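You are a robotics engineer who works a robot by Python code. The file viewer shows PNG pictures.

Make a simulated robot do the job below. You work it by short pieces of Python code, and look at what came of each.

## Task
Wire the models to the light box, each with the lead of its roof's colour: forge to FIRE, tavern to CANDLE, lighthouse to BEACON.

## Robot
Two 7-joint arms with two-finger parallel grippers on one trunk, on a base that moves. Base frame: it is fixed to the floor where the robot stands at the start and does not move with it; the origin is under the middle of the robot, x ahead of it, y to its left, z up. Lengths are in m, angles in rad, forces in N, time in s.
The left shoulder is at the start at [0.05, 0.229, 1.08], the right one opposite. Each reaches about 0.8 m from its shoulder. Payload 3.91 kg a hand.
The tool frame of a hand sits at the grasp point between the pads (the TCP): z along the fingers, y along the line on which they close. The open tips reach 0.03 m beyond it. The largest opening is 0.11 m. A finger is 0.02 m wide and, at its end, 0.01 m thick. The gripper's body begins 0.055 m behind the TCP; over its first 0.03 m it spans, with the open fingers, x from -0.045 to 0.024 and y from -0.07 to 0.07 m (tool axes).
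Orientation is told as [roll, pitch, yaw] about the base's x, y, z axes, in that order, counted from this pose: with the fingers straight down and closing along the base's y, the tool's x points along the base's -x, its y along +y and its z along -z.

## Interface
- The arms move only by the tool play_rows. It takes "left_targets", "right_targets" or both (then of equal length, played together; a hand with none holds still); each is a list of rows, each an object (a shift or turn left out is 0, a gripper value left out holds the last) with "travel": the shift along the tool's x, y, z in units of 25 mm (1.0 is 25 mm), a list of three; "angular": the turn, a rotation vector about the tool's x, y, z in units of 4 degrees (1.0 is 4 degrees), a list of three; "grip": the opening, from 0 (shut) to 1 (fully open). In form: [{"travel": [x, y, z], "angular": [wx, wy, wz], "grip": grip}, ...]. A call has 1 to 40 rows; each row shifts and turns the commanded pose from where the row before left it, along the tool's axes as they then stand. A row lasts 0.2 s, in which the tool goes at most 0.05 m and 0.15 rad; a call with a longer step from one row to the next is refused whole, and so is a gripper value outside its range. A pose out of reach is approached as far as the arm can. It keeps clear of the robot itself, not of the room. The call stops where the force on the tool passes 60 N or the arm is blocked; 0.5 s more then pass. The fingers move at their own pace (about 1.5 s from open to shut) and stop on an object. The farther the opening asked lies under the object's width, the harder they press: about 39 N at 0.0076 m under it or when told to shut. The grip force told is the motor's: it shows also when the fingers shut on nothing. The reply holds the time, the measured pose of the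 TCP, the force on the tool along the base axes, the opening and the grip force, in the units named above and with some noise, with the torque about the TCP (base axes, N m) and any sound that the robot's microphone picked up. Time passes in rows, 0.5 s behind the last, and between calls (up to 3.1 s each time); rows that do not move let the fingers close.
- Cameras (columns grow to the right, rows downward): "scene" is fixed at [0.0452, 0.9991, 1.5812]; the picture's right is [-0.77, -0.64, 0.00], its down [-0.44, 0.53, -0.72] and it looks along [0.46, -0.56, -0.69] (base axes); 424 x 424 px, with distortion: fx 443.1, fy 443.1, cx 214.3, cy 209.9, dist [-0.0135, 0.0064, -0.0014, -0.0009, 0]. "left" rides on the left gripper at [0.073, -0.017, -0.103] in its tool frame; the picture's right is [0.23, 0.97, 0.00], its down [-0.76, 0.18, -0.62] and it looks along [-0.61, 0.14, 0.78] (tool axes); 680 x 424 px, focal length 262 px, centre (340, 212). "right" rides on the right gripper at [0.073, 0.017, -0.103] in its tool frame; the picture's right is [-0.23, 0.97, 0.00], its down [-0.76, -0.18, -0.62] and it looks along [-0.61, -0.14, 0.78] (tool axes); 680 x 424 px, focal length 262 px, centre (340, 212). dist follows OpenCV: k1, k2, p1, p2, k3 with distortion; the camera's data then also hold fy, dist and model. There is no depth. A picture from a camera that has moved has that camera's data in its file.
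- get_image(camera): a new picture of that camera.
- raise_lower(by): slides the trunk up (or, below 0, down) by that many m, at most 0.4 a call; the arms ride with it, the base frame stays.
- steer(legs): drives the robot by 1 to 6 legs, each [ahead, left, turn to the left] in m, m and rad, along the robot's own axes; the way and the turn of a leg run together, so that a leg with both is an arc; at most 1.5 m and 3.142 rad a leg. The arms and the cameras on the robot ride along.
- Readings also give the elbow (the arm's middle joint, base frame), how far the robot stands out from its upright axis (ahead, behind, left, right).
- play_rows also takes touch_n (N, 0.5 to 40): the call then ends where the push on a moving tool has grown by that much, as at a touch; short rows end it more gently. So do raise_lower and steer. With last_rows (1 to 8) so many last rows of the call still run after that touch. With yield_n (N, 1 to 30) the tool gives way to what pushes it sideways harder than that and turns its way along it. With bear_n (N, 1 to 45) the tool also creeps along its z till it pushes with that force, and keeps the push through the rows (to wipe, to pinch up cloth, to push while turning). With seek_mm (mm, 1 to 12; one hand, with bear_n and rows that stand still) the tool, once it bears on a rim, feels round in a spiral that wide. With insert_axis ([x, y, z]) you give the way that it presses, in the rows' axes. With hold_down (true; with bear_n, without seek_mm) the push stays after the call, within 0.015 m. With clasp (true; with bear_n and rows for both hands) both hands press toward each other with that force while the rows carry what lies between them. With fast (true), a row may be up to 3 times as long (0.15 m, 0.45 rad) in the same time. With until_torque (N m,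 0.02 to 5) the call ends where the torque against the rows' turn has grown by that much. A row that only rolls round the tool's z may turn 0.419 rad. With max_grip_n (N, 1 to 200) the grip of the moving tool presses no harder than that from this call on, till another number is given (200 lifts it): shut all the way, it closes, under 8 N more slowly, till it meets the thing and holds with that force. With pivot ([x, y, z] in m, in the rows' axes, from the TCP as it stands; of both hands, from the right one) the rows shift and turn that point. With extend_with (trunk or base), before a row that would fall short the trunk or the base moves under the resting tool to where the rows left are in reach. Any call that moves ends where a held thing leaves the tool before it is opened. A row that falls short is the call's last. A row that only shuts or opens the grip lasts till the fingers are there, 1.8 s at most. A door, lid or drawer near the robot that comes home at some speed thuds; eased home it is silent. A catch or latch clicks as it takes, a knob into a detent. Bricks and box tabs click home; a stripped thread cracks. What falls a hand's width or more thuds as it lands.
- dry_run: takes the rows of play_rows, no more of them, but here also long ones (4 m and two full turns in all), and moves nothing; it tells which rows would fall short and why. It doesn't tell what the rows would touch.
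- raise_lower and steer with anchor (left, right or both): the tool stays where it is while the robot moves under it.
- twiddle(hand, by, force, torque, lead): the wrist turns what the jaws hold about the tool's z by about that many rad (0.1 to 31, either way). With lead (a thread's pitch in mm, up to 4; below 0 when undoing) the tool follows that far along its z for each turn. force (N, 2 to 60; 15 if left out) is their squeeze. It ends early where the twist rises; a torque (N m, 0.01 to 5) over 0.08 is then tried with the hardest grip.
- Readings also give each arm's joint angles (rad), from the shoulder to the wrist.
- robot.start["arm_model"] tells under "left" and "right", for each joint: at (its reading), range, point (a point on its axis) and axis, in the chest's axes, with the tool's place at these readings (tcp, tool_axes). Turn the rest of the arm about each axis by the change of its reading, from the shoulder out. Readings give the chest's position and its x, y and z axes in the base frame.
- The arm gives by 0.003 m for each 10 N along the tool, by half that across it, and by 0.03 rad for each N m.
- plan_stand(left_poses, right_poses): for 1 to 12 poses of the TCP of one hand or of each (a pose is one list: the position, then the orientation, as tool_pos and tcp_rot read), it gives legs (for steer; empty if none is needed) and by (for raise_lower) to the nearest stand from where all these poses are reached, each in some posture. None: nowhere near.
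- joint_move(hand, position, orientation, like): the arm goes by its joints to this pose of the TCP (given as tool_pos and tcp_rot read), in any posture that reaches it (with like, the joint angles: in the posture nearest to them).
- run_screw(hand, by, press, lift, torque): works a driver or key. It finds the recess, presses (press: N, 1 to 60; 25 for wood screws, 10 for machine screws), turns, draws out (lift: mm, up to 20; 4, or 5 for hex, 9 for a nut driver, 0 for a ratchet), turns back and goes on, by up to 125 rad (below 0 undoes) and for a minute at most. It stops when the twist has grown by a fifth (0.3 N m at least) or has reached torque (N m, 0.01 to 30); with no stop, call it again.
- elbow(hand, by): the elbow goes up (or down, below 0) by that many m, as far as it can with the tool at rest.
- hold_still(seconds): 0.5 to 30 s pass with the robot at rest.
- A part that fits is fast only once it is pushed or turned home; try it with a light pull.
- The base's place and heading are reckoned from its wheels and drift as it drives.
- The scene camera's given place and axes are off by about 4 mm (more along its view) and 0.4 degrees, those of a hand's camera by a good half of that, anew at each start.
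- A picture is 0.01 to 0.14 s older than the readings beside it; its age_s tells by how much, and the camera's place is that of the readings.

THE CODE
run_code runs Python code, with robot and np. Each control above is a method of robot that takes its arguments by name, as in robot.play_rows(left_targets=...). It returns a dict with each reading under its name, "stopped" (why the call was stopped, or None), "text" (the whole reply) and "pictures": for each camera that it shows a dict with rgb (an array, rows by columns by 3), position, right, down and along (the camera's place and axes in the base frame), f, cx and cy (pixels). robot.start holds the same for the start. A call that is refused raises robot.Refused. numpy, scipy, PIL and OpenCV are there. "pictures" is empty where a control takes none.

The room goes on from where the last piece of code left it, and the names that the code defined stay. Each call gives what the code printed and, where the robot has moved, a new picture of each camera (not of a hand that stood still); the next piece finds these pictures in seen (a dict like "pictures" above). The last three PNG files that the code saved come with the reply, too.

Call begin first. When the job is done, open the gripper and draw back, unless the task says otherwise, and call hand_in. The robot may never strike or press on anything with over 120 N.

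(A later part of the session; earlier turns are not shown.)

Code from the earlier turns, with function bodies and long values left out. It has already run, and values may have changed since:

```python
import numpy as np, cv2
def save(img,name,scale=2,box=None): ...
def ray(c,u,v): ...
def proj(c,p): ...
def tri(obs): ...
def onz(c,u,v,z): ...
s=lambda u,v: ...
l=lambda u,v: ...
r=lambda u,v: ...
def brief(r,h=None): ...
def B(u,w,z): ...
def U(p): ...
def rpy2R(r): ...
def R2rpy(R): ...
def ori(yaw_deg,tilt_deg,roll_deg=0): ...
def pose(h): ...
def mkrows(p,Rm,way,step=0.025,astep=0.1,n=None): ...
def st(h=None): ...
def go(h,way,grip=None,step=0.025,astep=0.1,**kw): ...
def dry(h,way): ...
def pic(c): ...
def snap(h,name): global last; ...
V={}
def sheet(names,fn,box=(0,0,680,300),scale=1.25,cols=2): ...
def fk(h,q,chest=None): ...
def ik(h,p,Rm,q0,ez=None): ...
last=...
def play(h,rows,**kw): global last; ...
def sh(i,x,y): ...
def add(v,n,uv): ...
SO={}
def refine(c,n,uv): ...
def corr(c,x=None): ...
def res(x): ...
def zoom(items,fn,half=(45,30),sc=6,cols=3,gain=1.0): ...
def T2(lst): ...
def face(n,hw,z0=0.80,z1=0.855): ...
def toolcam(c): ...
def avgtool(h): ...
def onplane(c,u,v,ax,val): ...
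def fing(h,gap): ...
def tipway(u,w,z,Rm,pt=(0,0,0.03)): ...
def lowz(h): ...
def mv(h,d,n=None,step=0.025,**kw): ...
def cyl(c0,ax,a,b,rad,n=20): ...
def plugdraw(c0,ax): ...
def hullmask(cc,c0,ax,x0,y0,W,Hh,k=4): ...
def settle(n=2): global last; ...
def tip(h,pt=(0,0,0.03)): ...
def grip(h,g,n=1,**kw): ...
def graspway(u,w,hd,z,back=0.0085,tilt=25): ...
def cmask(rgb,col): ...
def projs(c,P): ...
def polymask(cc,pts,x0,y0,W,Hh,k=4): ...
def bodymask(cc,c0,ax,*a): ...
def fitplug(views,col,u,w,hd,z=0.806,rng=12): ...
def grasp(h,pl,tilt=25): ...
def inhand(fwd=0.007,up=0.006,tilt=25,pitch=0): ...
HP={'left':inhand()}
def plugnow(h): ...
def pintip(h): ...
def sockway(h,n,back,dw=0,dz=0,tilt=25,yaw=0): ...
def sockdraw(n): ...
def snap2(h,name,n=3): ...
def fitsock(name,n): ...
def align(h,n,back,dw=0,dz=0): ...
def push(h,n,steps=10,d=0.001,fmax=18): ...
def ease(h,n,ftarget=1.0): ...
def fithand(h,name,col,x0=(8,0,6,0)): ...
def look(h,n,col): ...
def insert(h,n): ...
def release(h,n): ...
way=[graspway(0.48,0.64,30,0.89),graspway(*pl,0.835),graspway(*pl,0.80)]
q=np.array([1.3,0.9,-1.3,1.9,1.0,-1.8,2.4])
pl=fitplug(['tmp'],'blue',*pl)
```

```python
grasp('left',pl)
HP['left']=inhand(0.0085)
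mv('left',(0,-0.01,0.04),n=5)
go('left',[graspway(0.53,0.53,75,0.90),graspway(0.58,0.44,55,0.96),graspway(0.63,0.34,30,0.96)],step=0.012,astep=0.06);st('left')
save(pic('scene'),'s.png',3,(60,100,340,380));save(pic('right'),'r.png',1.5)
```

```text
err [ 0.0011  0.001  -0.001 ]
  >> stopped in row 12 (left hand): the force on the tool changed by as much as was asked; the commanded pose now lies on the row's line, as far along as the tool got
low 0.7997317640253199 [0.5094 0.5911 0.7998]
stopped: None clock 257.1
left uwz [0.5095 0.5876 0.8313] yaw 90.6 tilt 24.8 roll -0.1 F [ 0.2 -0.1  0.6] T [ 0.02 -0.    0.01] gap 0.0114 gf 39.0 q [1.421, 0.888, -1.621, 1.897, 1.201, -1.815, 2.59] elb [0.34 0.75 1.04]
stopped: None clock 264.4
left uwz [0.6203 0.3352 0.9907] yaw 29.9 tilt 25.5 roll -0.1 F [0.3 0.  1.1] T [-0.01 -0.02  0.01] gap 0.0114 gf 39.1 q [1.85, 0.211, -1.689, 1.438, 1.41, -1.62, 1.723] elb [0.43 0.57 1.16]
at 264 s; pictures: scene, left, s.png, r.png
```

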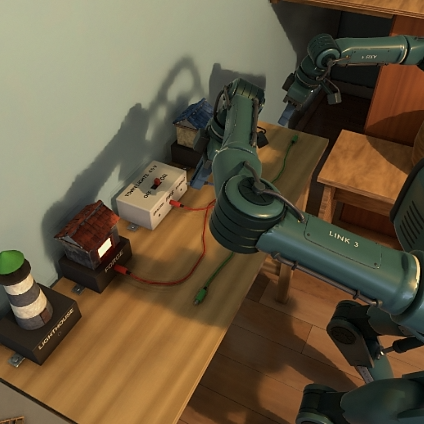

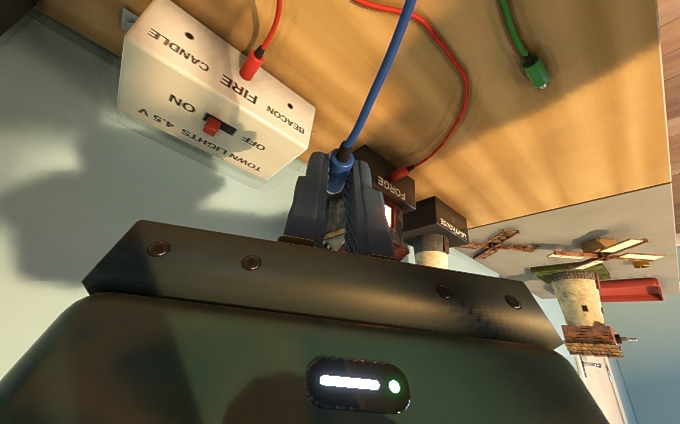

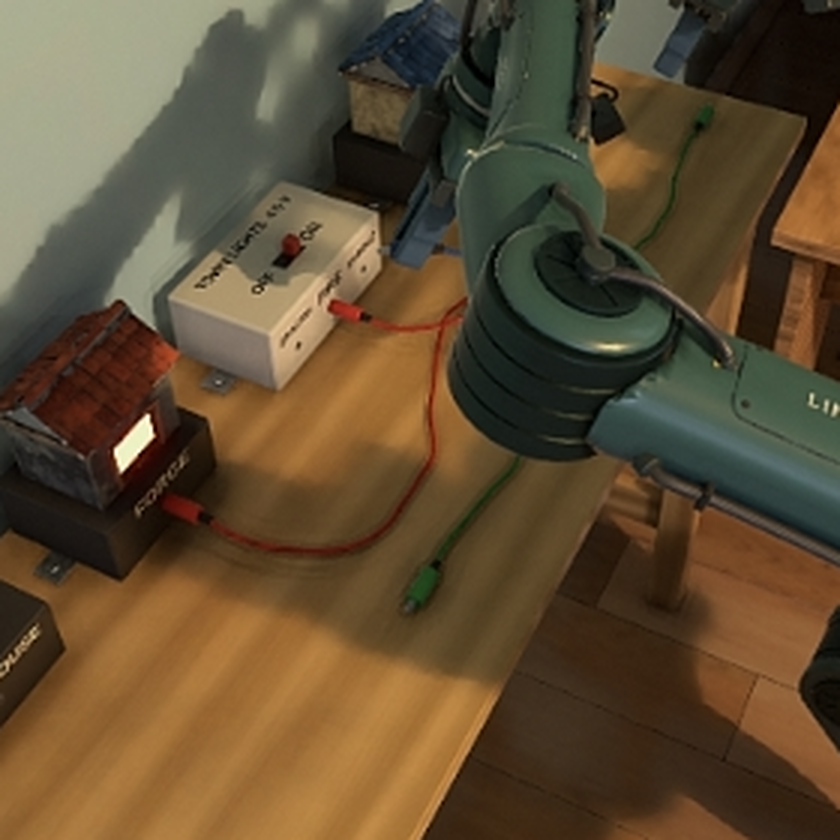

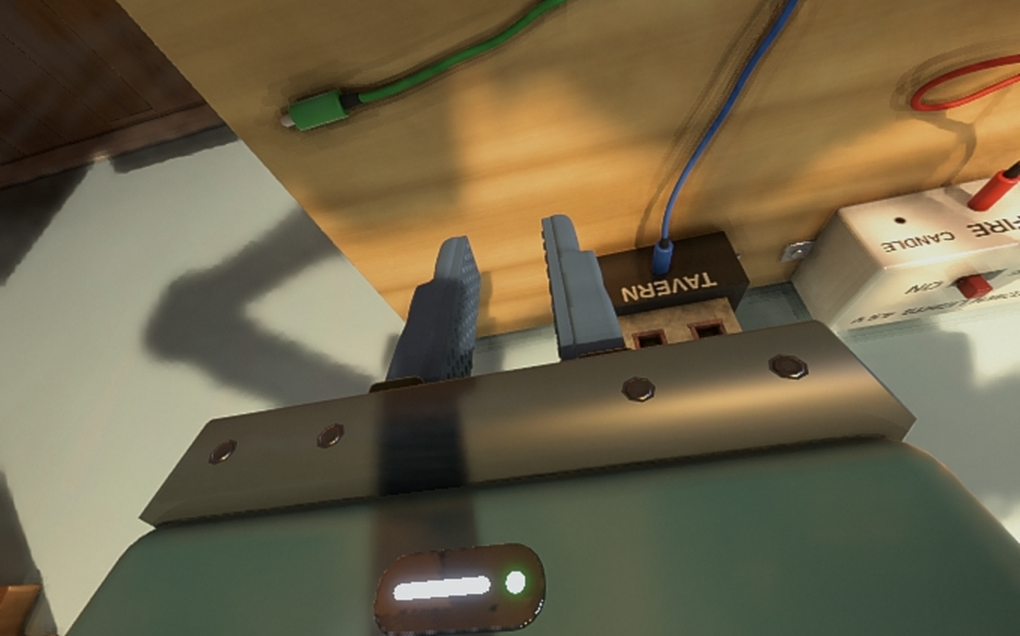

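```python
way=[graspway(0.665,0.27,10,0.93),graspway(0.68,0.235,0,0.87),sockway('left','candle',0.015,dw=-0.006)]
dry('left',way+[sockway('left','candle',-0.018)])
vw=(B(0.50,-0.02,0.97),ori(30,0));dry('right',vw)
go('right',vw);st('right')
```

```text
left 8 every row is in reach
right 5 every row is in reach
stopped: None clock 266.3
right uwz [ 0.5019 -0.0194  0.9703] yaw 30.0 tilt 0.1 roll 0.1 F [0.6 0.2 0. ] T [-0.02  0.04 -0.02] gap 0.0265 gf 0.1 q [1.789, 1.141, -1.59, 1.89, -1.428, 1.709, -2.908] elb [ 0.27 -0.21  1.11]
at 266 s; pictures: scene, right
```

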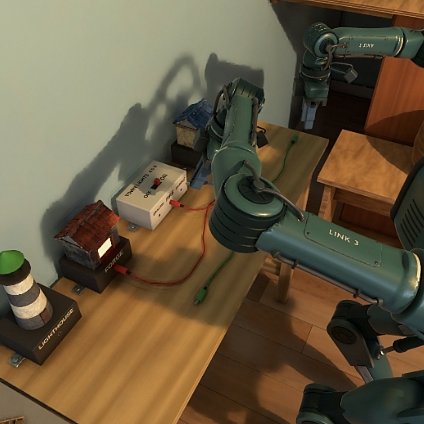

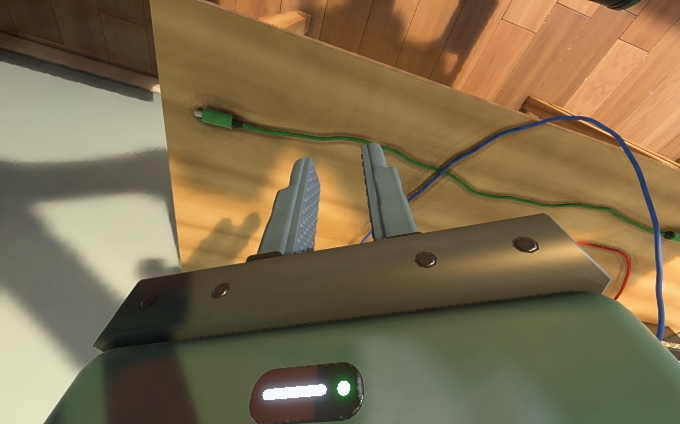

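```python
go('left',way,step=0.010,astep=0.06);st('left')
look('left','candle','blue')
save(pic('right'),'r.png',1.5)
```

```text
stopped: None clock 271.1
left uwz [0.6827 0.2337 0.8518] yaw 0.1 tilt 24.7 roll 0.0 F [1.3 0.6 0.5] T [-0.01  0.02  0.01] gap 0.0114 gf 39.1 q [1.541, -0.075, -1.751, 0.969, 1.251, -1.208, 1.148] elb [0.44 0.48 1.07]
in hand fwd,lat,up,pitch [ 7.89 -0.    5.31 -0.87]
candle shift [-0.     -0.0002  0.0004] px [-0.4  0.4]
pin-socket [-17.7134  -5.1477  -0.1579]
at 273 s; pictures: scene, left, a.png, r.png
```

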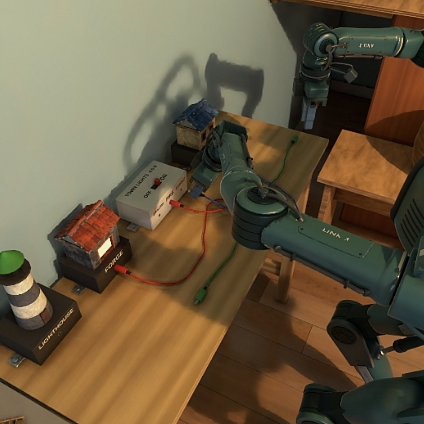

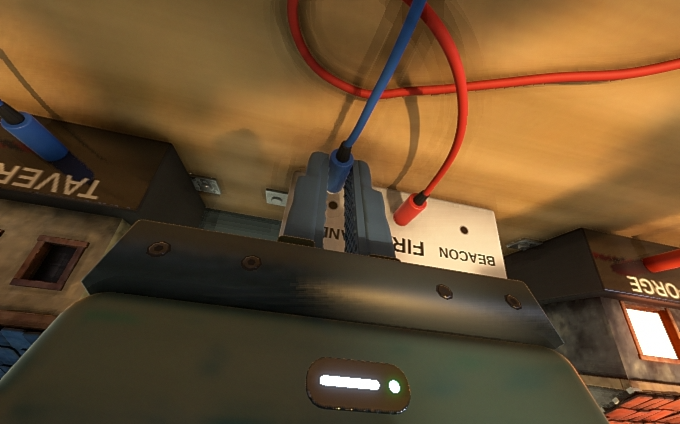

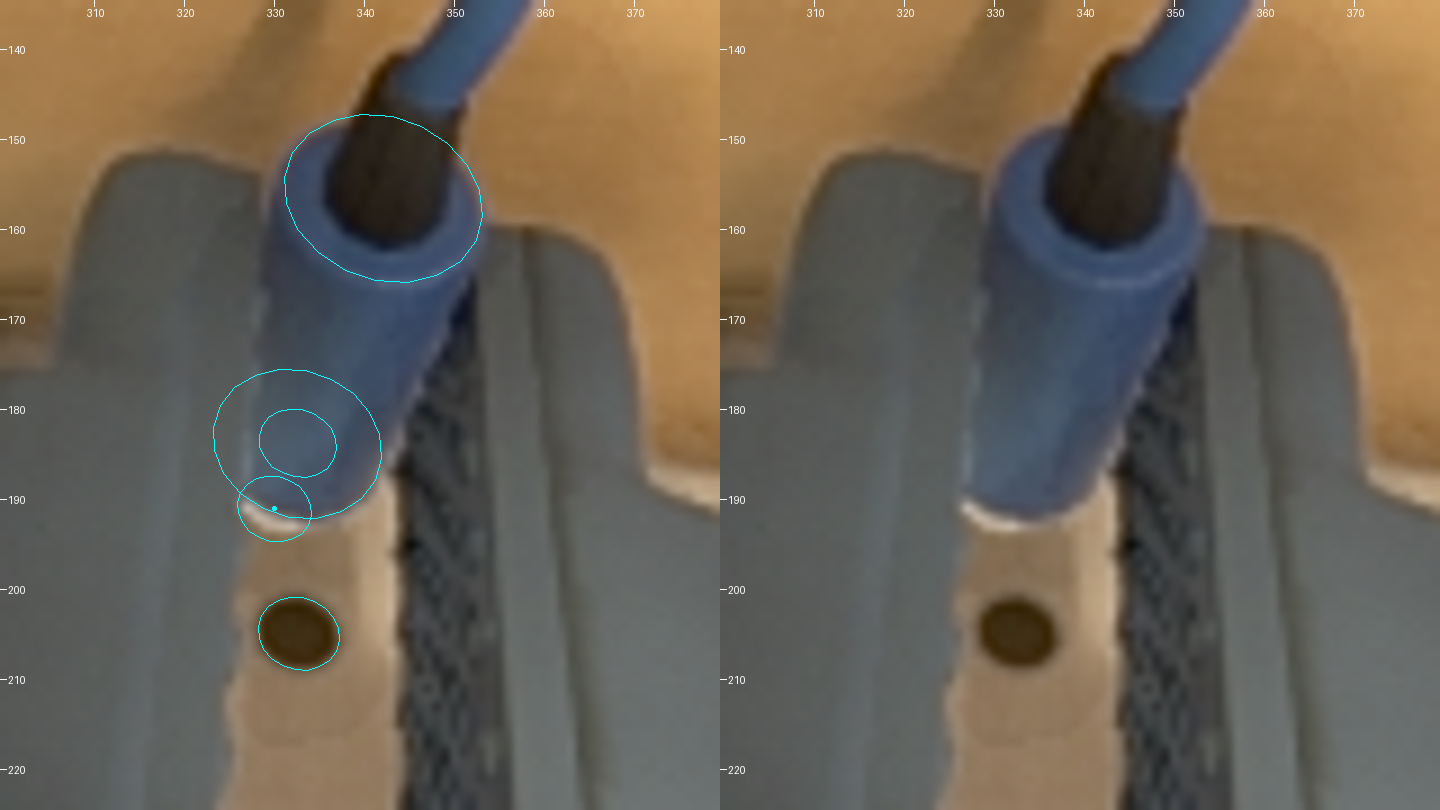

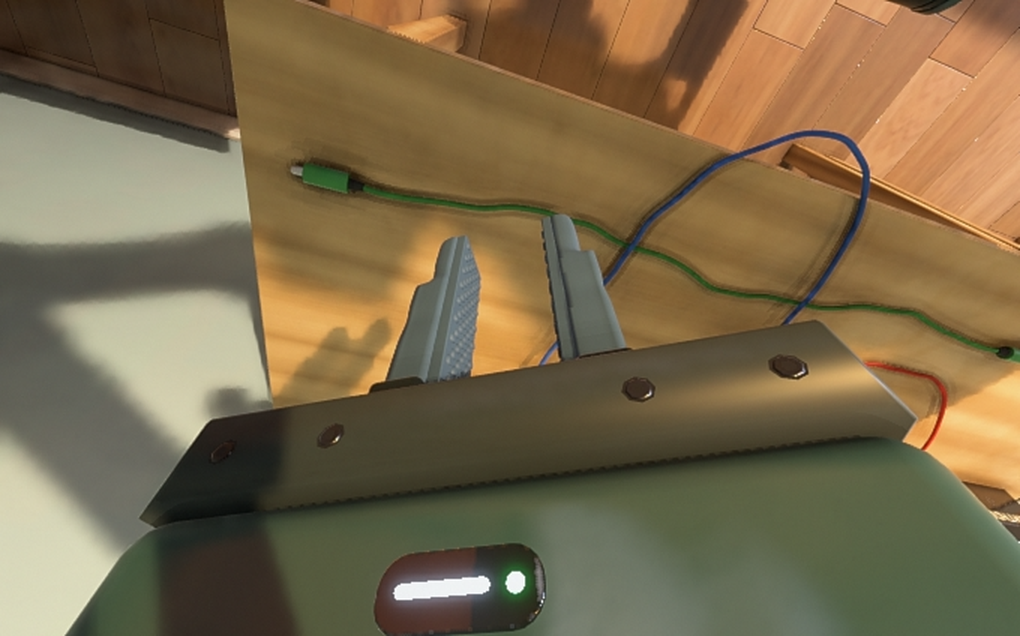

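```python
ok=insert('left','candle');st('left')
```

```text
aligned [-4.3257  0.3812 -0.9579]
  >> stopped in row 13 (left hand): the force on the tool changed by as much as was asked; the commanded pose now lies on the row's line, as far along as the tool got
first touch [ 3.1546 -0.115   0.2421]
0 [ 3.3 -0.   0.2] F [-3.2  0.7  0. ] gap 0.0114
1 [ 4.   0.3 -0.3] F [-4.1  2.2 -0.5] gap 0.0114
2 [ 4.4  0.3 -0.4] F [-5.5  1.6 -0.4] gap 0.0114
3 [ 6.3  1.1 -0.7] F [-8.4  1.4 -0.8] gap 0.0114
4 [ 6.6  1.  -0.7] F [-7.8  2.2 -0.8] gap 0.0114
5 [ 6.7  1.1 -0.7] F [-8.9  1.6 -0.8] gap 0.0114
  >> heard: snap
6 [ 8.4  0.3 -1.4] F [-7.5  1.3  0.3] gap 0.0114
7 [ 9.1  0.  -1.4] F [-7.4  1.9  0.3] gap 0.0114
8 [11.1  0.3 -1.2] F [-8.1  2.4 -2.1] gap 0.0114
9 [11.1  0.2 -1.3] F [-8.5  2.8 -1.9] gap 0.0114
10 [11.1  0.1 -1.3] F [-15.2   3.9  -1.2] gap 0.0114
stopped: None clock 288.0
left uwz [0.712  0.2389 0.8513] yaw 0.2 tilt 23.7 roll 0.2 F [-15.2   3.9  -1.2] T [0.05 0.36 0.07] gap 0.0114 gf 39.0 q [1.513, -0.154, -1.714, 0.735, 1.286, -1.196, 0.981] elb [0.43 0.45 1.06]
at 288 s; pictures: scene, left
```

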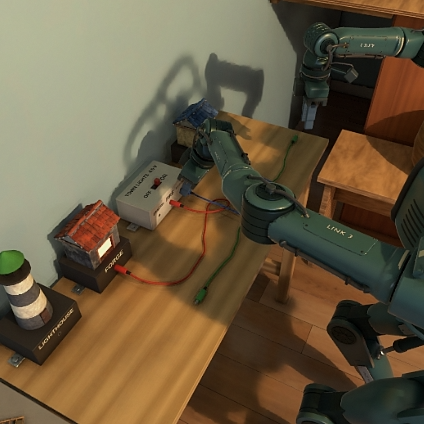

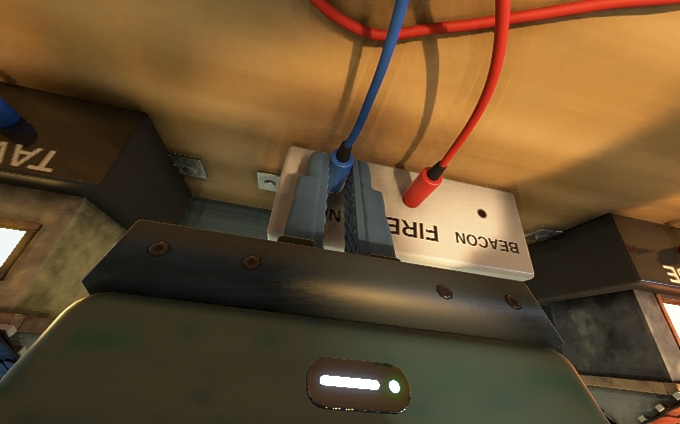

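```python
release('left','candle')
snap2('left','c4',1)
zoom([('c4',SO['candle'])],'a.png',half=(110,70),sc=4,gain=1.2)
way=[graspway(0.58,0.38,30,0.90),graspway(0.545,0.487,90,0.835)]
dry('left',way)
go('left',way,grip=0.27);snap2('left','tmp',2);st('left')
pl=fitplug(['tmp'],'green',0.545,0.487,90,rng=16)
save(pic('right'),'r.png',1.5)
```

```text
ease [11.1  0.3 -1.3] [-8.6  2.9  0.5]
ease [11.1  0.3 -1.2] [-5.7  1.4 -0.4]
ease [11.1  0.4 -1.2] [-4.4  1.2 -0.6]
ease [11.2  0.3 -1.1] [-0.5  0.  -2.7]
left 12 every row is in reach
stopped: None clock 300.9
left uwz [0.5443 0.4745 0.8647] yaw 90.0 tilt 25.3 roll -0.2 F [-0.1  0.2  0. ] T [-0.01 -0.01 -0.  ] gap 0.0292 gf 0.1 q [1.614, 0.511, -1.761, 1.681, 1.414, -1.803, 2.728] elb [0.41 0.66 1.09]
plug [ 0.5422  0.4937 92.0625] score 712.22
at 301 s; pictures: scene, left, a.png, fit.png, r.png
```

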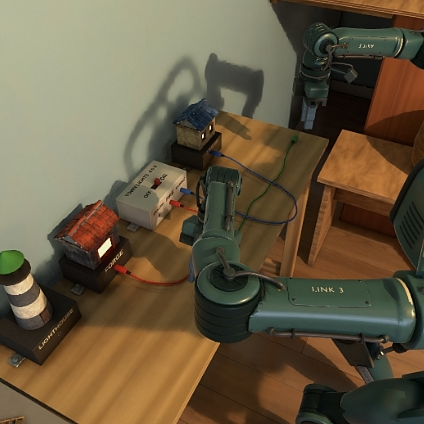

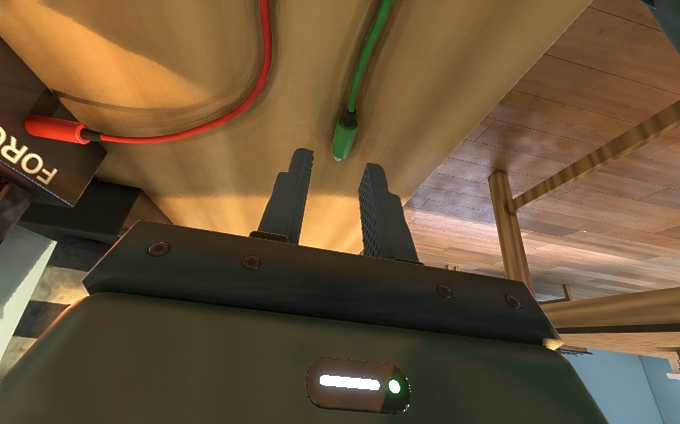

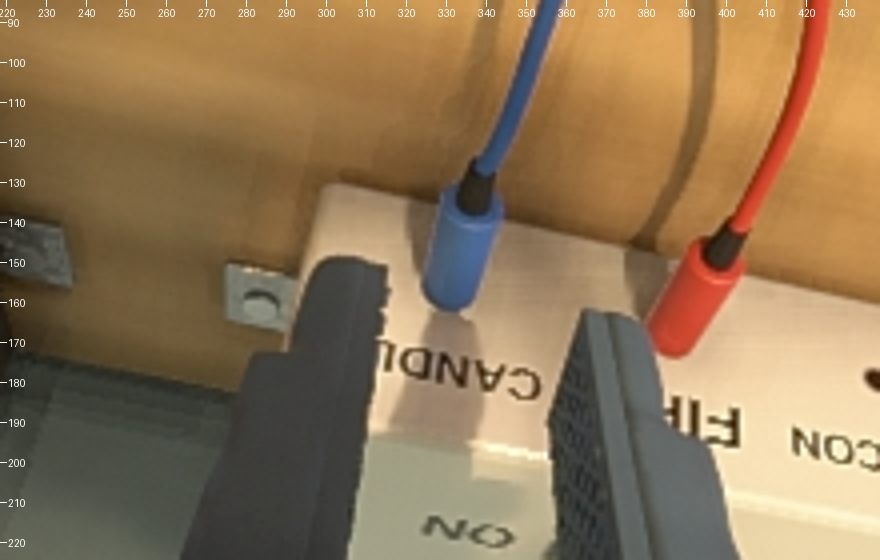

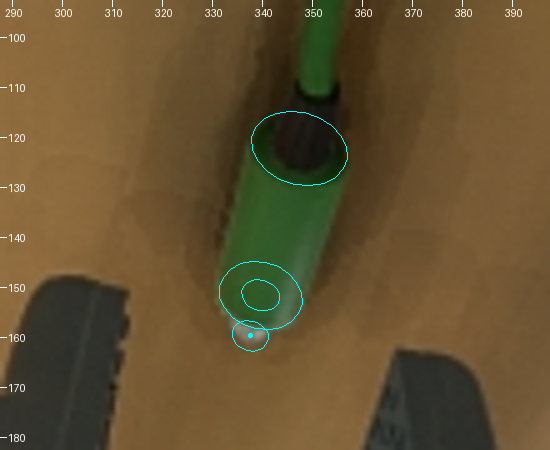

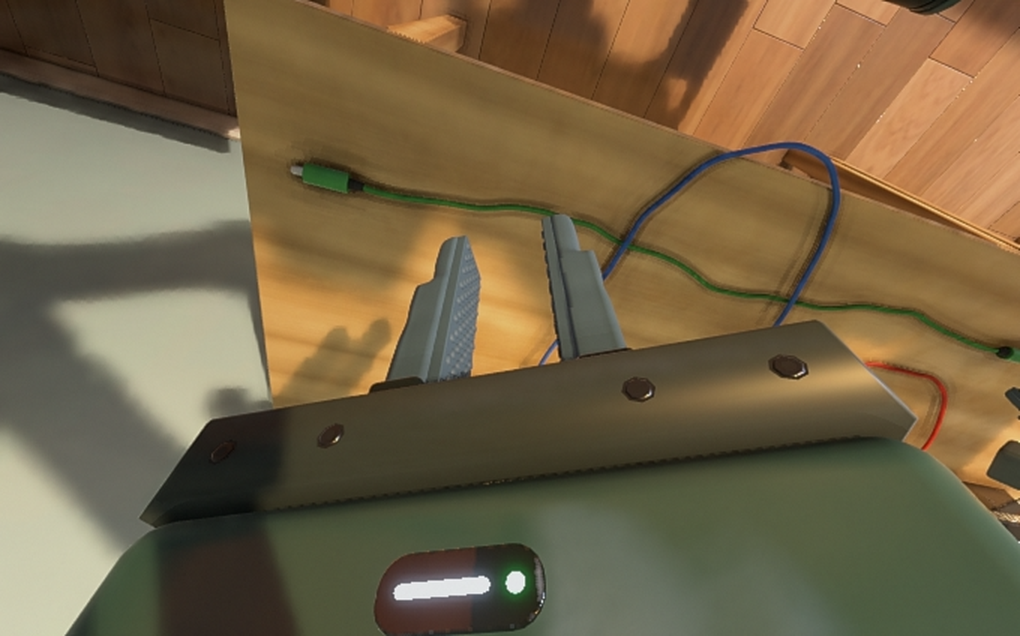

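```python
grasp('left',pl)
HP['left']=inhand(0.008)
mv('left',(0,0.01,0.02),n=4)
go('left',[graspway(0.54,0.70,90,0.84)],step=0.008,touch_n=5);st('left')
save(pic('scene'),'s.png',3,(60,100,340,380));save(pic('right'),'r.png',1.5)
```

```text
err [-0.0017  0.001  -0.0007]
  >> stopped in row 13 (left hand): the force on the tool changed by as much as was asked; the commanded pose now lies on the row's line, as far along as the tool got
low 0.7996575602343278 [0.5432 0.4844 0.7997]
stopped: None clock 308.5
left uwz [0.5434 0.4809 0.8313] yaw 92.4 tilt 24.9 roll 0.1 F [ 0.  -0.4  0.5] T [-0.02 -0.01  0.02] gap 0.0112 gf 39.2 q [1.552, 0.524, -1.778, 1.665, 1.372, -1.758, 2.761] elb [0.41 0.66 1.07]
stopped: None clock 318.0
left uwz [0.5403 0.6877 0.8699] yaw 90.0 tilt 24.9 roll 0.1 F [-0.4 -0.3 -0.9] T [-0.    0.04  0.01] gap 0.0112 gf 39.0 q [1.686, 1.049, -1.826, 1.754, 1.269, -1.693, 2.272] elb [0.3  0.78 1.09]
at 318 s; pictures: scene, left, s.png, r.png
```

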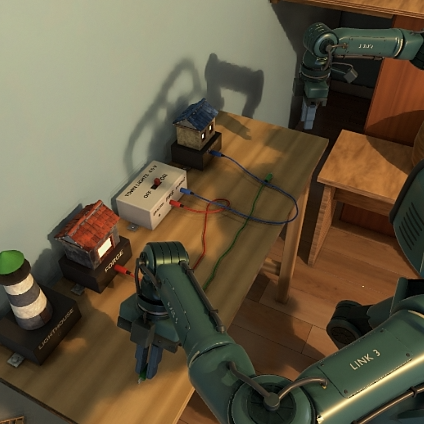

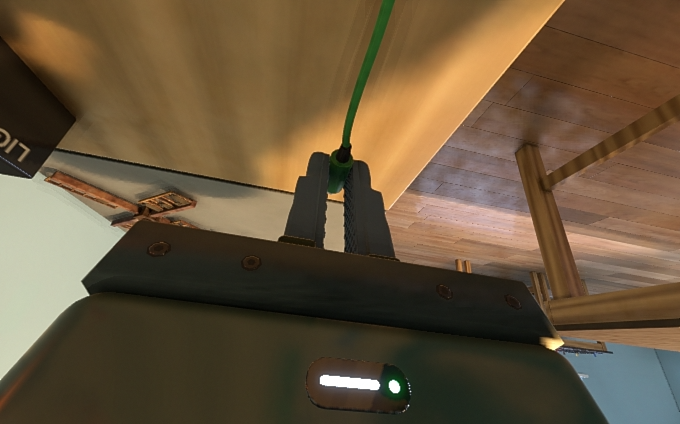

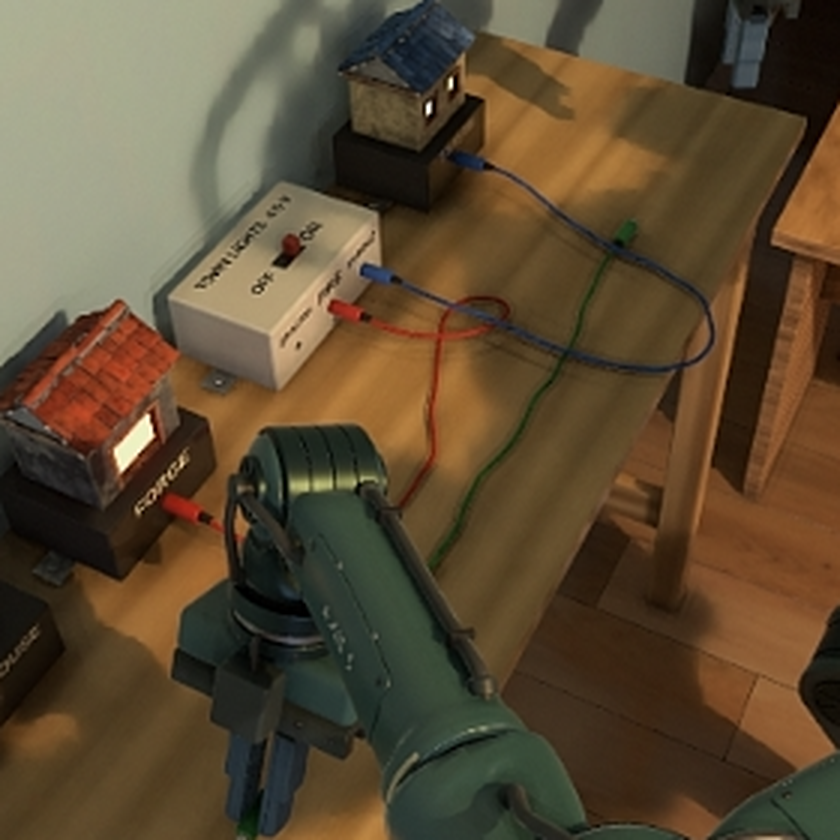

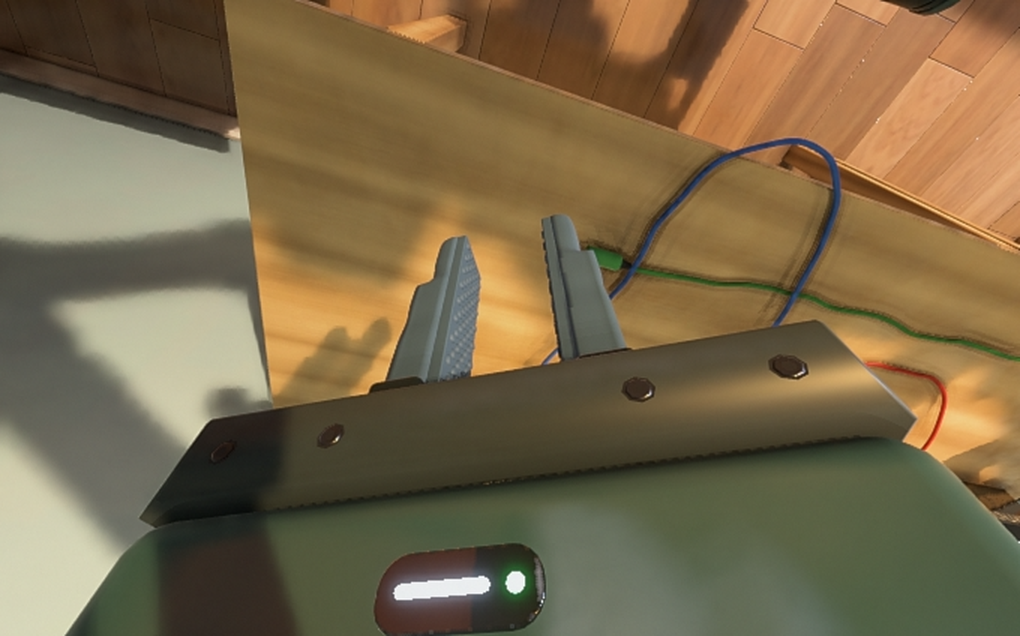

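```python
go('left',[graspway(0.54,0.76,90,0.86)],step=0.004,touch_n=2.5);st('left')
save(pic('scene'),'s.png',4,(140,130,340,280));save(pic('right'),'r.png',1.5)
```

```text
stopped: None clock 321.9
left uwz [0.5404 0.7478 0.8911] yaw 90.0 tilt 24.9 roll 0.1 F [-0.3 -0.2  0.4] T [-0.01  0.01  0.01] gap 0.0112 gf 39.2 q [1.716, 1.154, -1.798, 1.684, 1.243, -1.691, 2.087] elb [0.27 0.8  1.09]
at 322 s; pictures: scene, left, s.png, r.png
```

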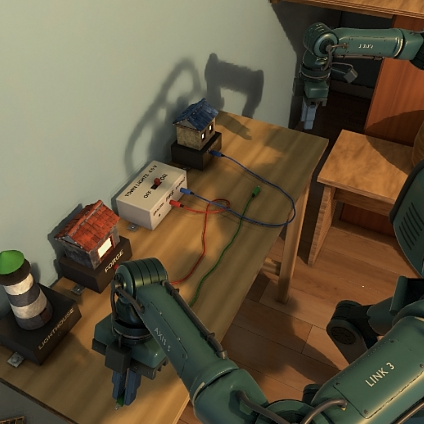

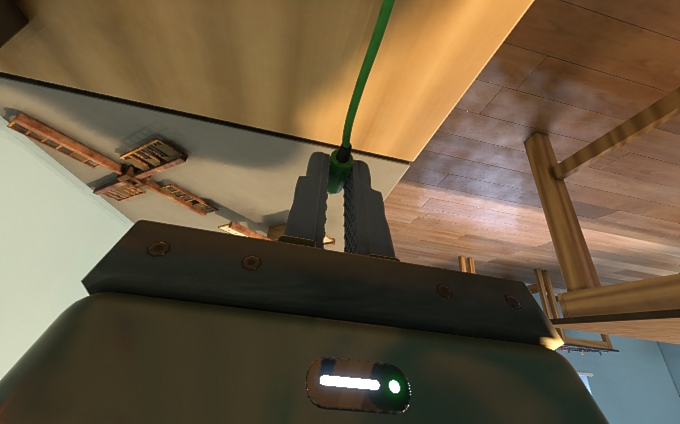

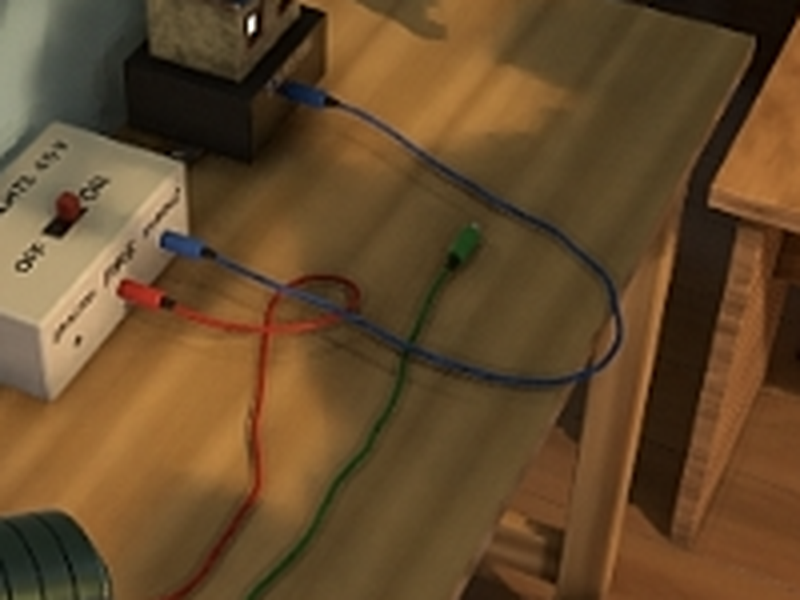

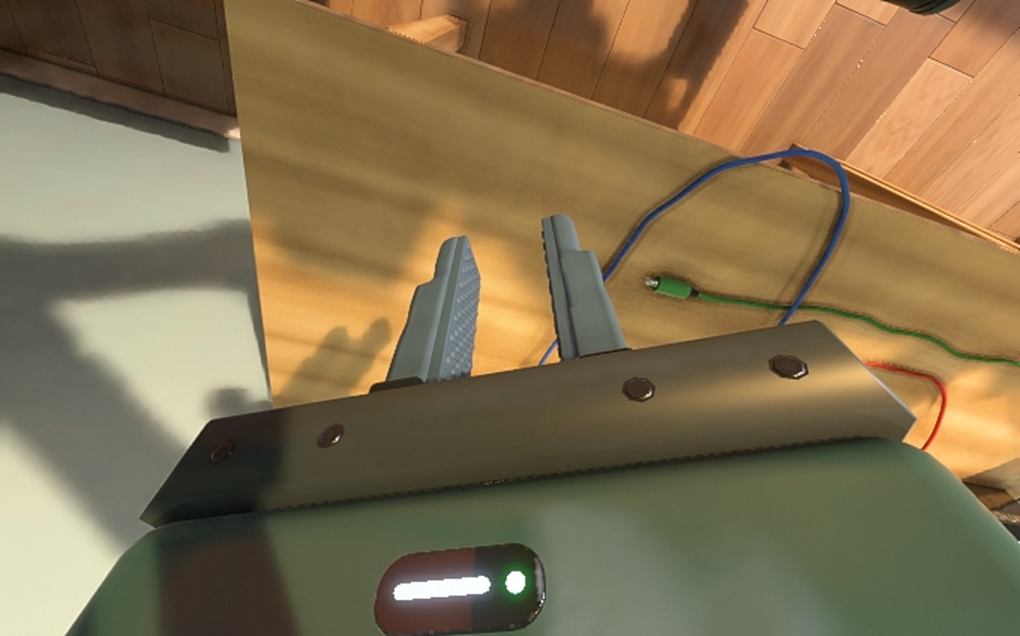

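```python
way=[graspway(0.535,0.86,90,0.92),graspway(0.53,0.95,90,0.98)]
dry('left',way)
go('left',way,step=0.005,touch_n=3);st('left')
save(pic('scene'),'s.png',4,(120,130,320,330));save(pic('right'),'r.png',1.5)
```

```text
left 6 every row is in reach
stopped: None clock 332.0
left uwz [0.5317 0.9377 1.0118] yaw 89.7 tilt 25.1 roll -0.2 F [0.3 0.  0.5] T [-0.01 -0.03  0.02] gap 0.0112 gf 39.5 q [1.859, 1.25, -1.628, 1.159, 1.127, -1.74, 1.382] elb [0.24 0.81 1.12]
at 332 s; pictures: scene, left, s.png, r.png
```

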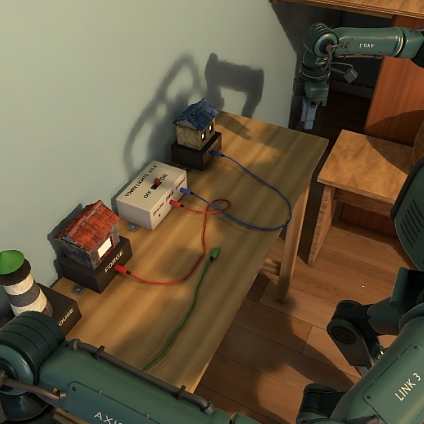

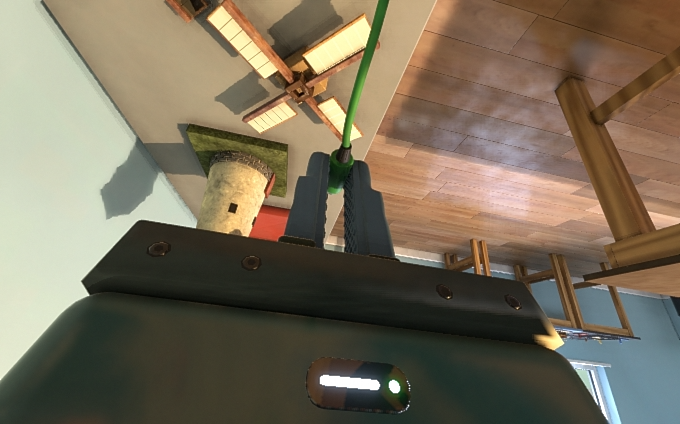

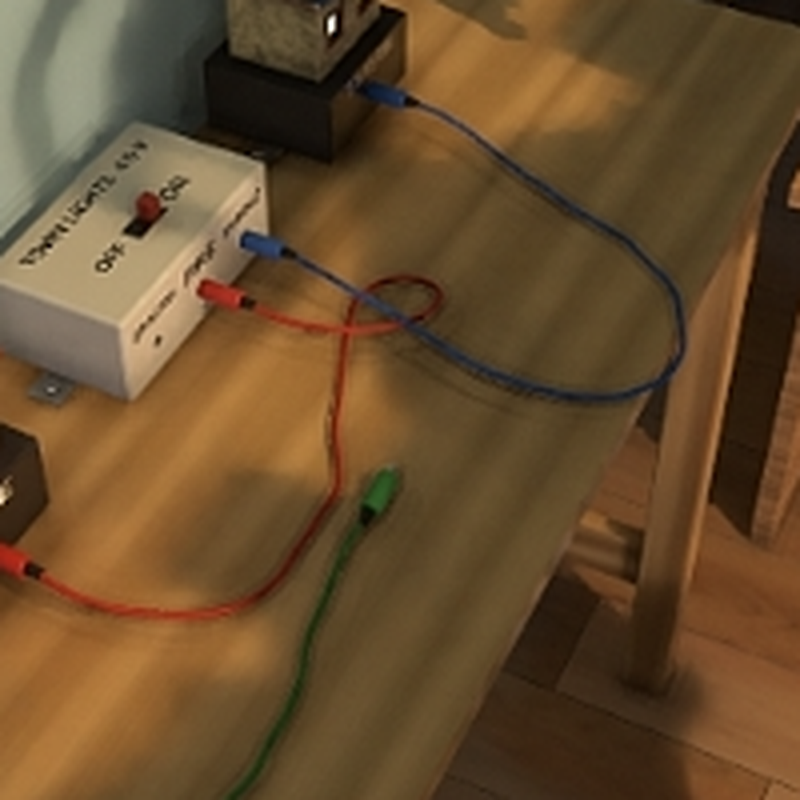

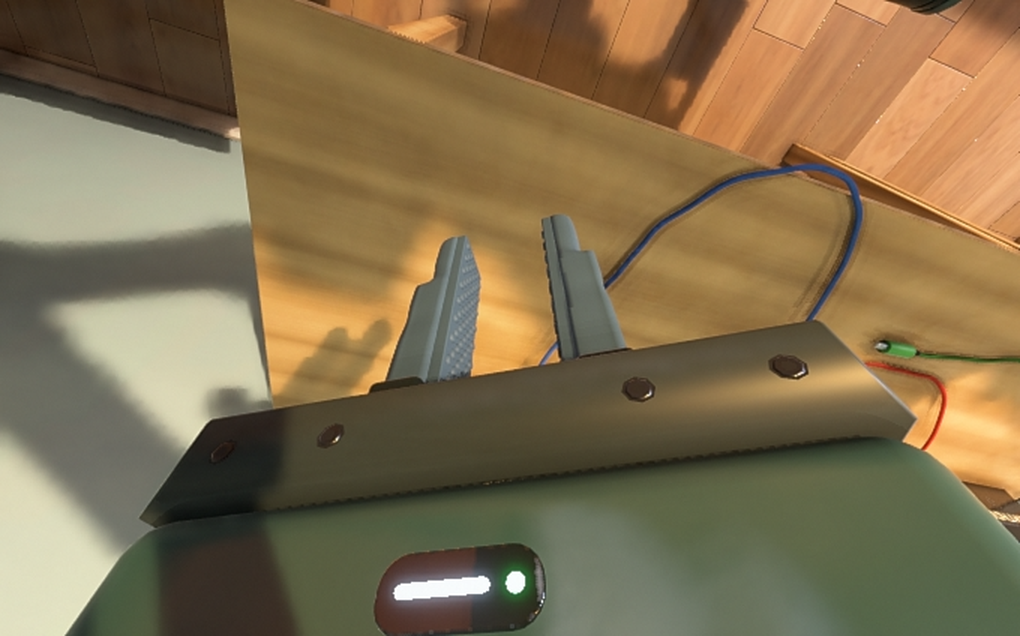

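```python
way=[graspway(0.56,0.87,65,0.98),graspway(0.61,0.79,30,0.95),graspway(0.66,0.72,5,0.88),sockway('left','light',0.015,dw=-0.006)]
dry('left',way+[sockway('left','light',-0.018)])
go('left',way,step=0.010,astep=0.06);st('left')
look('left','light','green')
save(pic('scene'),'s.png',3,(0,120,320,424))
```

```text
left 16 every row is in reach
stopped: None clock 340.2
left uwz [0.6866 0.6966 0.8496] yaw -0.1 tilt 24.8 roll 0.2 F [0.2 0.3 1.3] T [ 0.01 -0.01 -0.01] gap 0.0112 gf 39.2 q [1.518, 0.977, -1.681, 1.29, 1.428, -1.005, 0.37] elb [0.32 0.77 1.07]
in hand fwd,lat,up,pitch [7.47 0.62 6.39 3.12]
light shift [ 0.     -0.0015 -0.0008] px [-1.9 -1.3]
pin-socket [-16.3839  -3.6416   2.0212]
at 342 s; pictures: scene, left, a.png, s.png
```

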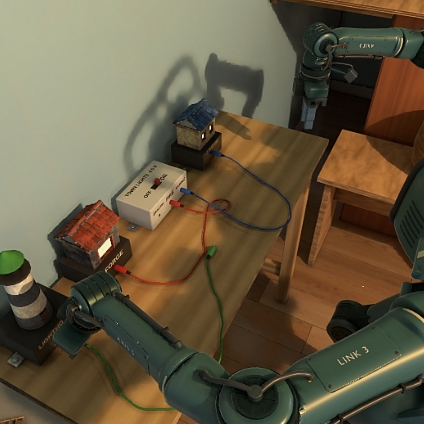

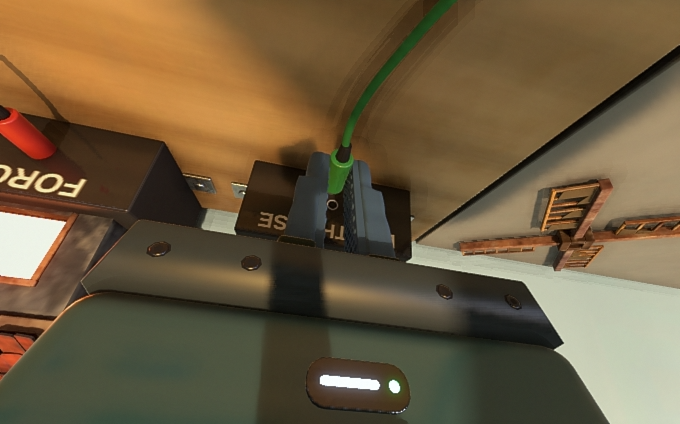

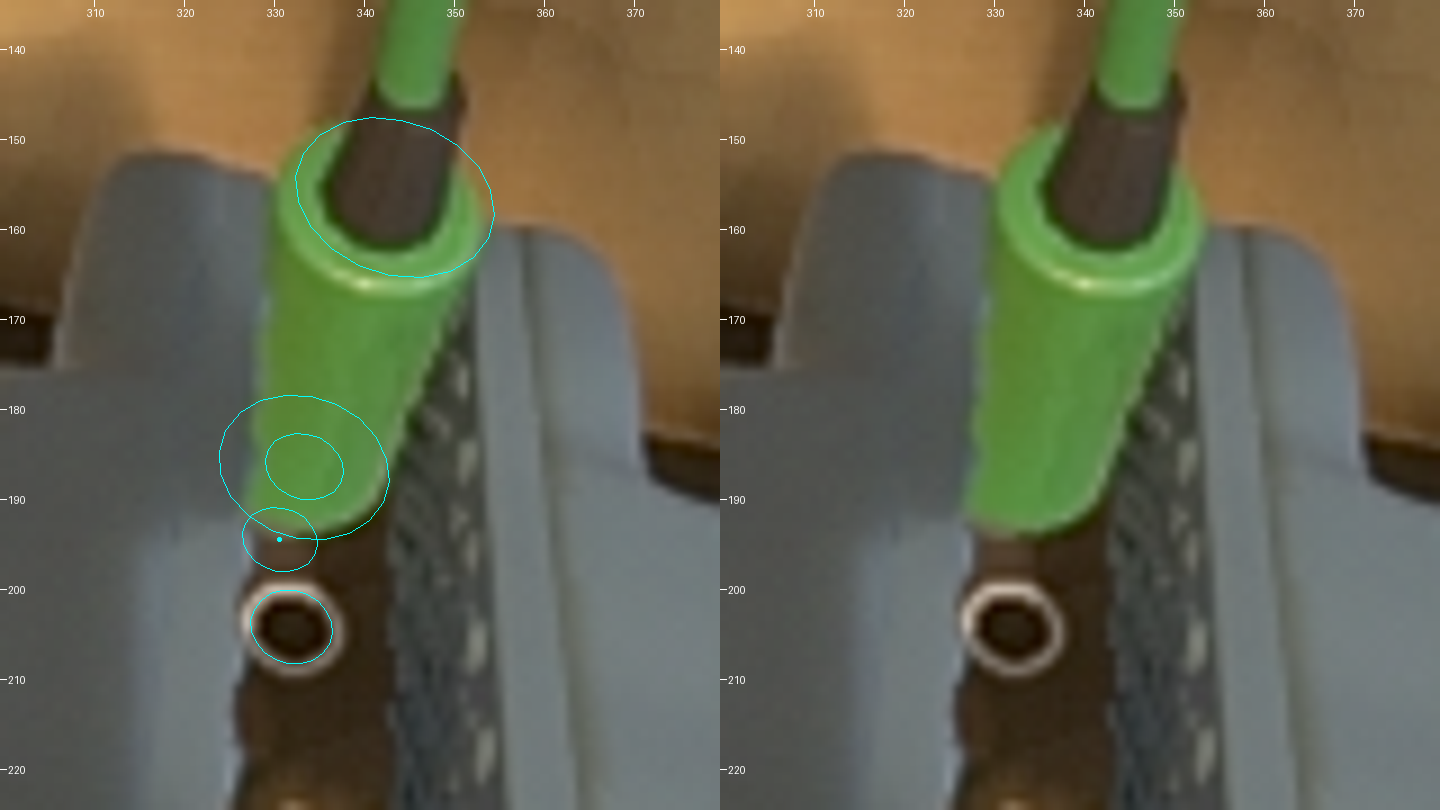

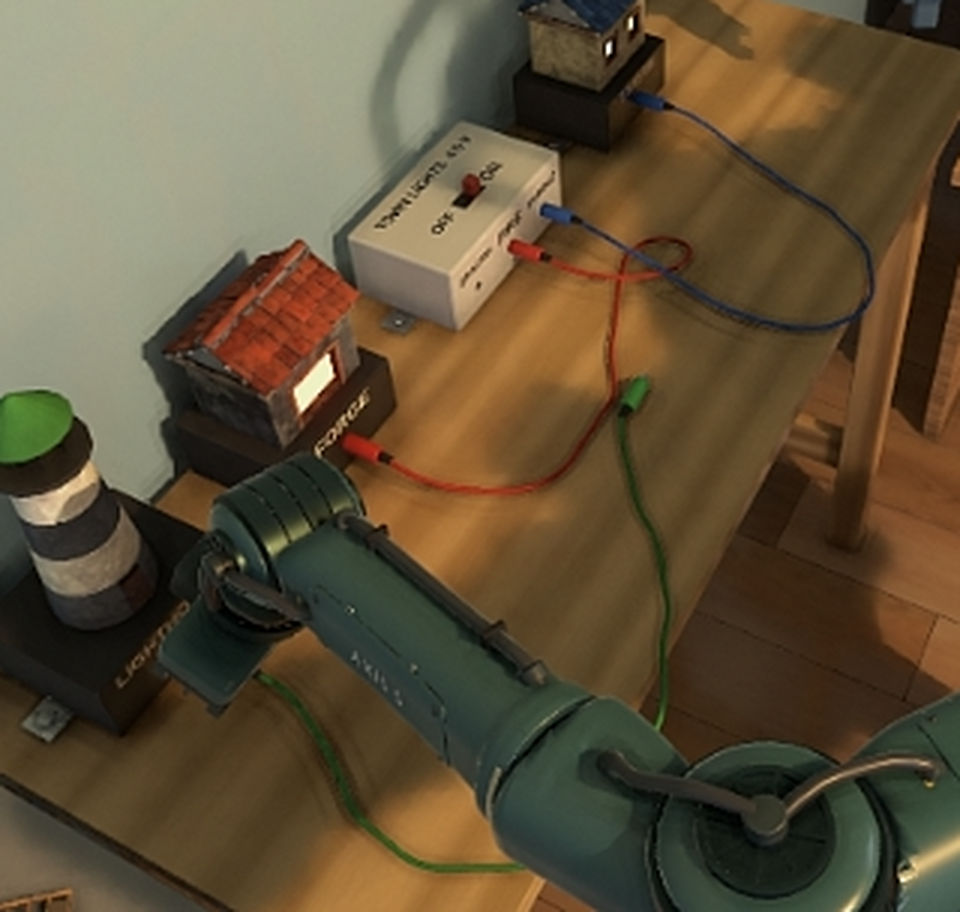

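```python
HP['left']=inhand(0.0081,0.006,pitch=1);HP['left']=(HP['left'][0]+[0,0.0001,0],HP['left'][1])
ok=insert('left','light');st('left')
```

```text
aligned [-4.7779 -0.7352 -0.2471]
  >> stopped in row 7 (left hand): the force on the tool changed by as much as was asked; the commanded pose now lies on the row's line, as far along as the tool got
first touch [-1.4082 -0.8159 -2.8882]
NOT IN
stopped: None clock 349.8
left uwz [0.7009 0.6998 0.8463] yaw -0.1 tilt 24.6 roll 0.2 F [-1.3  0.2  0. ] T [0.01 0.03 0.02] gap 0.0112 gf 39.0 q [1.503, 0.929, -1.665, 1.196, 1.454, -1.009, 0.314] elb [0.33 0.76 1.06]
at 350 s; pictures: scene, left
```

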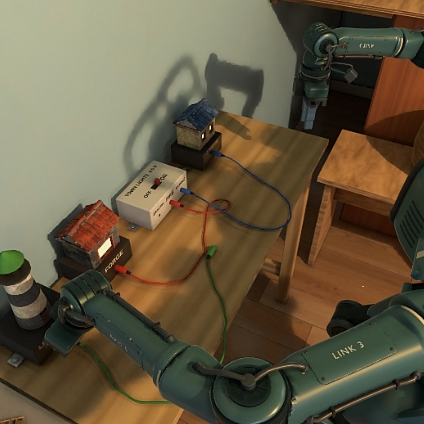

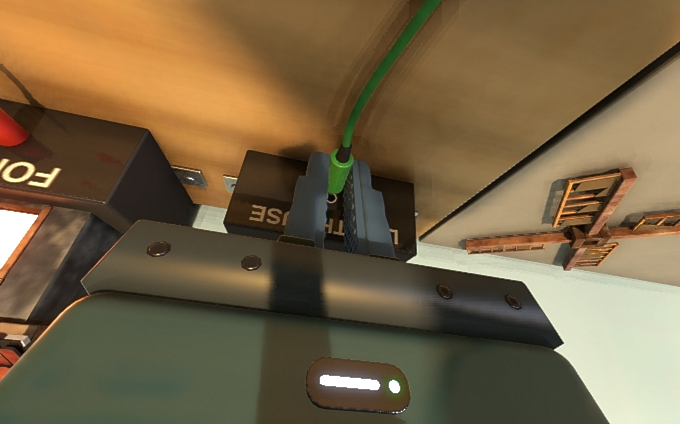

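```python
c=V['hv'];o,d=ray(c,*proj(c,SO['light']));o,d=U(o),U(d);SO['light']=B(*(o+d*(U(SO['light'])[0]-0.0012-o[0])/d[0]));print(U(SO['light']))
mv('left',(-0.002,0,0),n=2);settle()
align('left','light',0.0015)
for i in range(6):
    e=U(pintip('left')-SO['light'])
    if e[0]>0.002 or U(last['left_wrist_force'])[0]<-4: break
    mv('left',(0.0012,-0.5*e[1],-0.5*e[2]),n=2);settle(1);print((U(pintip('left')-SO['light'])*1000).round(1),U(last['left_wrist_force']).round(1))
```

```text
[0.7364 0.7007 0.8246]
aligned [-0.6103 -1.1899  0.5941]
[-0.   1.5  0.4] [-0.7 -0.7  3.5]
[ 0.3 -0.6  0.4] [-2.   1.2  2.8]
[ 1.7  0.1 -0.5] [-2.4  1.4  2.2]
[3.  0.2 0. ] [-4.1  0.5  1.1]
at 360 s; pictures: scene, left
```

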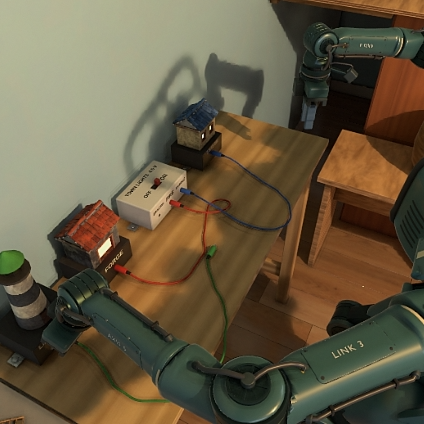

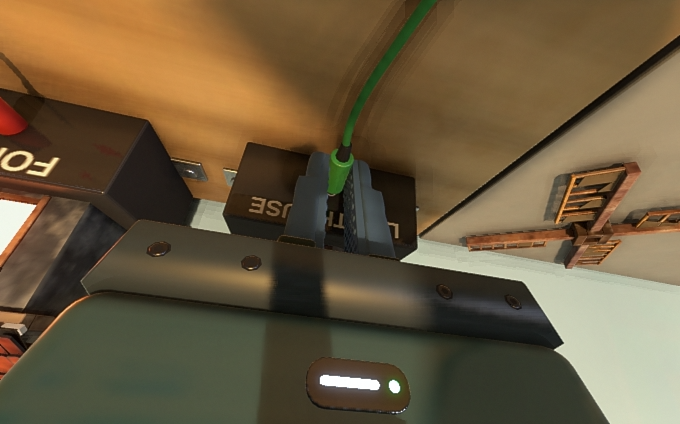

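```python
push('left','light',18,fmax=13)
```

```text
0 [3.  1.6 1. ] F [-4.6 -0.5  0.9] T [ 0.01  0.07 -0.03] gap 0.0112
1 [4.1 1.6 0.9] F [-7.  -1.4  0.5] T [-0.04  0.06 -0.03] gap 0.0112
2 [4.5 1.7 0.9] F [-6.2 -1.1  2.4] T [-0.02  0.08  0.  ] gap 0.0112
3 [ 4.8 -0.3  1.1] F [-7.7  0.8  3.4] T [0.02 0.07 0.  ] gap 0.0112
4 [6.3 1.6 1.6] F [-7.1 -0.3  2.9] T [0.01 0.11 0.  ] gap 0.0112
5 [5.3 1.1 1. ] F [-7.   0.2  2.5] T [ 0.03  0.07 -0.01] gap 0.0112
  >> heard: snap
6 [7.4 1.4 1.4] F [-6.7  0.5  1.7] T [0.01 0.17 0.04] gap 0.0112
7 [8.6 1.1 1.1] F [-8.6 -0.6  1.1] T [-0.02  0.14 -0.04] gap 0.0112
8 [8.6 1.1 1. ] F [-11.2  -0.7   1.9] T [-0.04  0.22 -0.03] gap 0.0112
9 [8.6 1.  1. ] F [-12.8  -1.7   1.1] T [-0.05  0.28 -0.05] gap 0.0112
10 [8.6 1.1 0.9] F [-16.7  -1.3   2.2] T [-0.03  0.4  -0.05] gap 0.0112
at 367 s; pictures: scene, left
```

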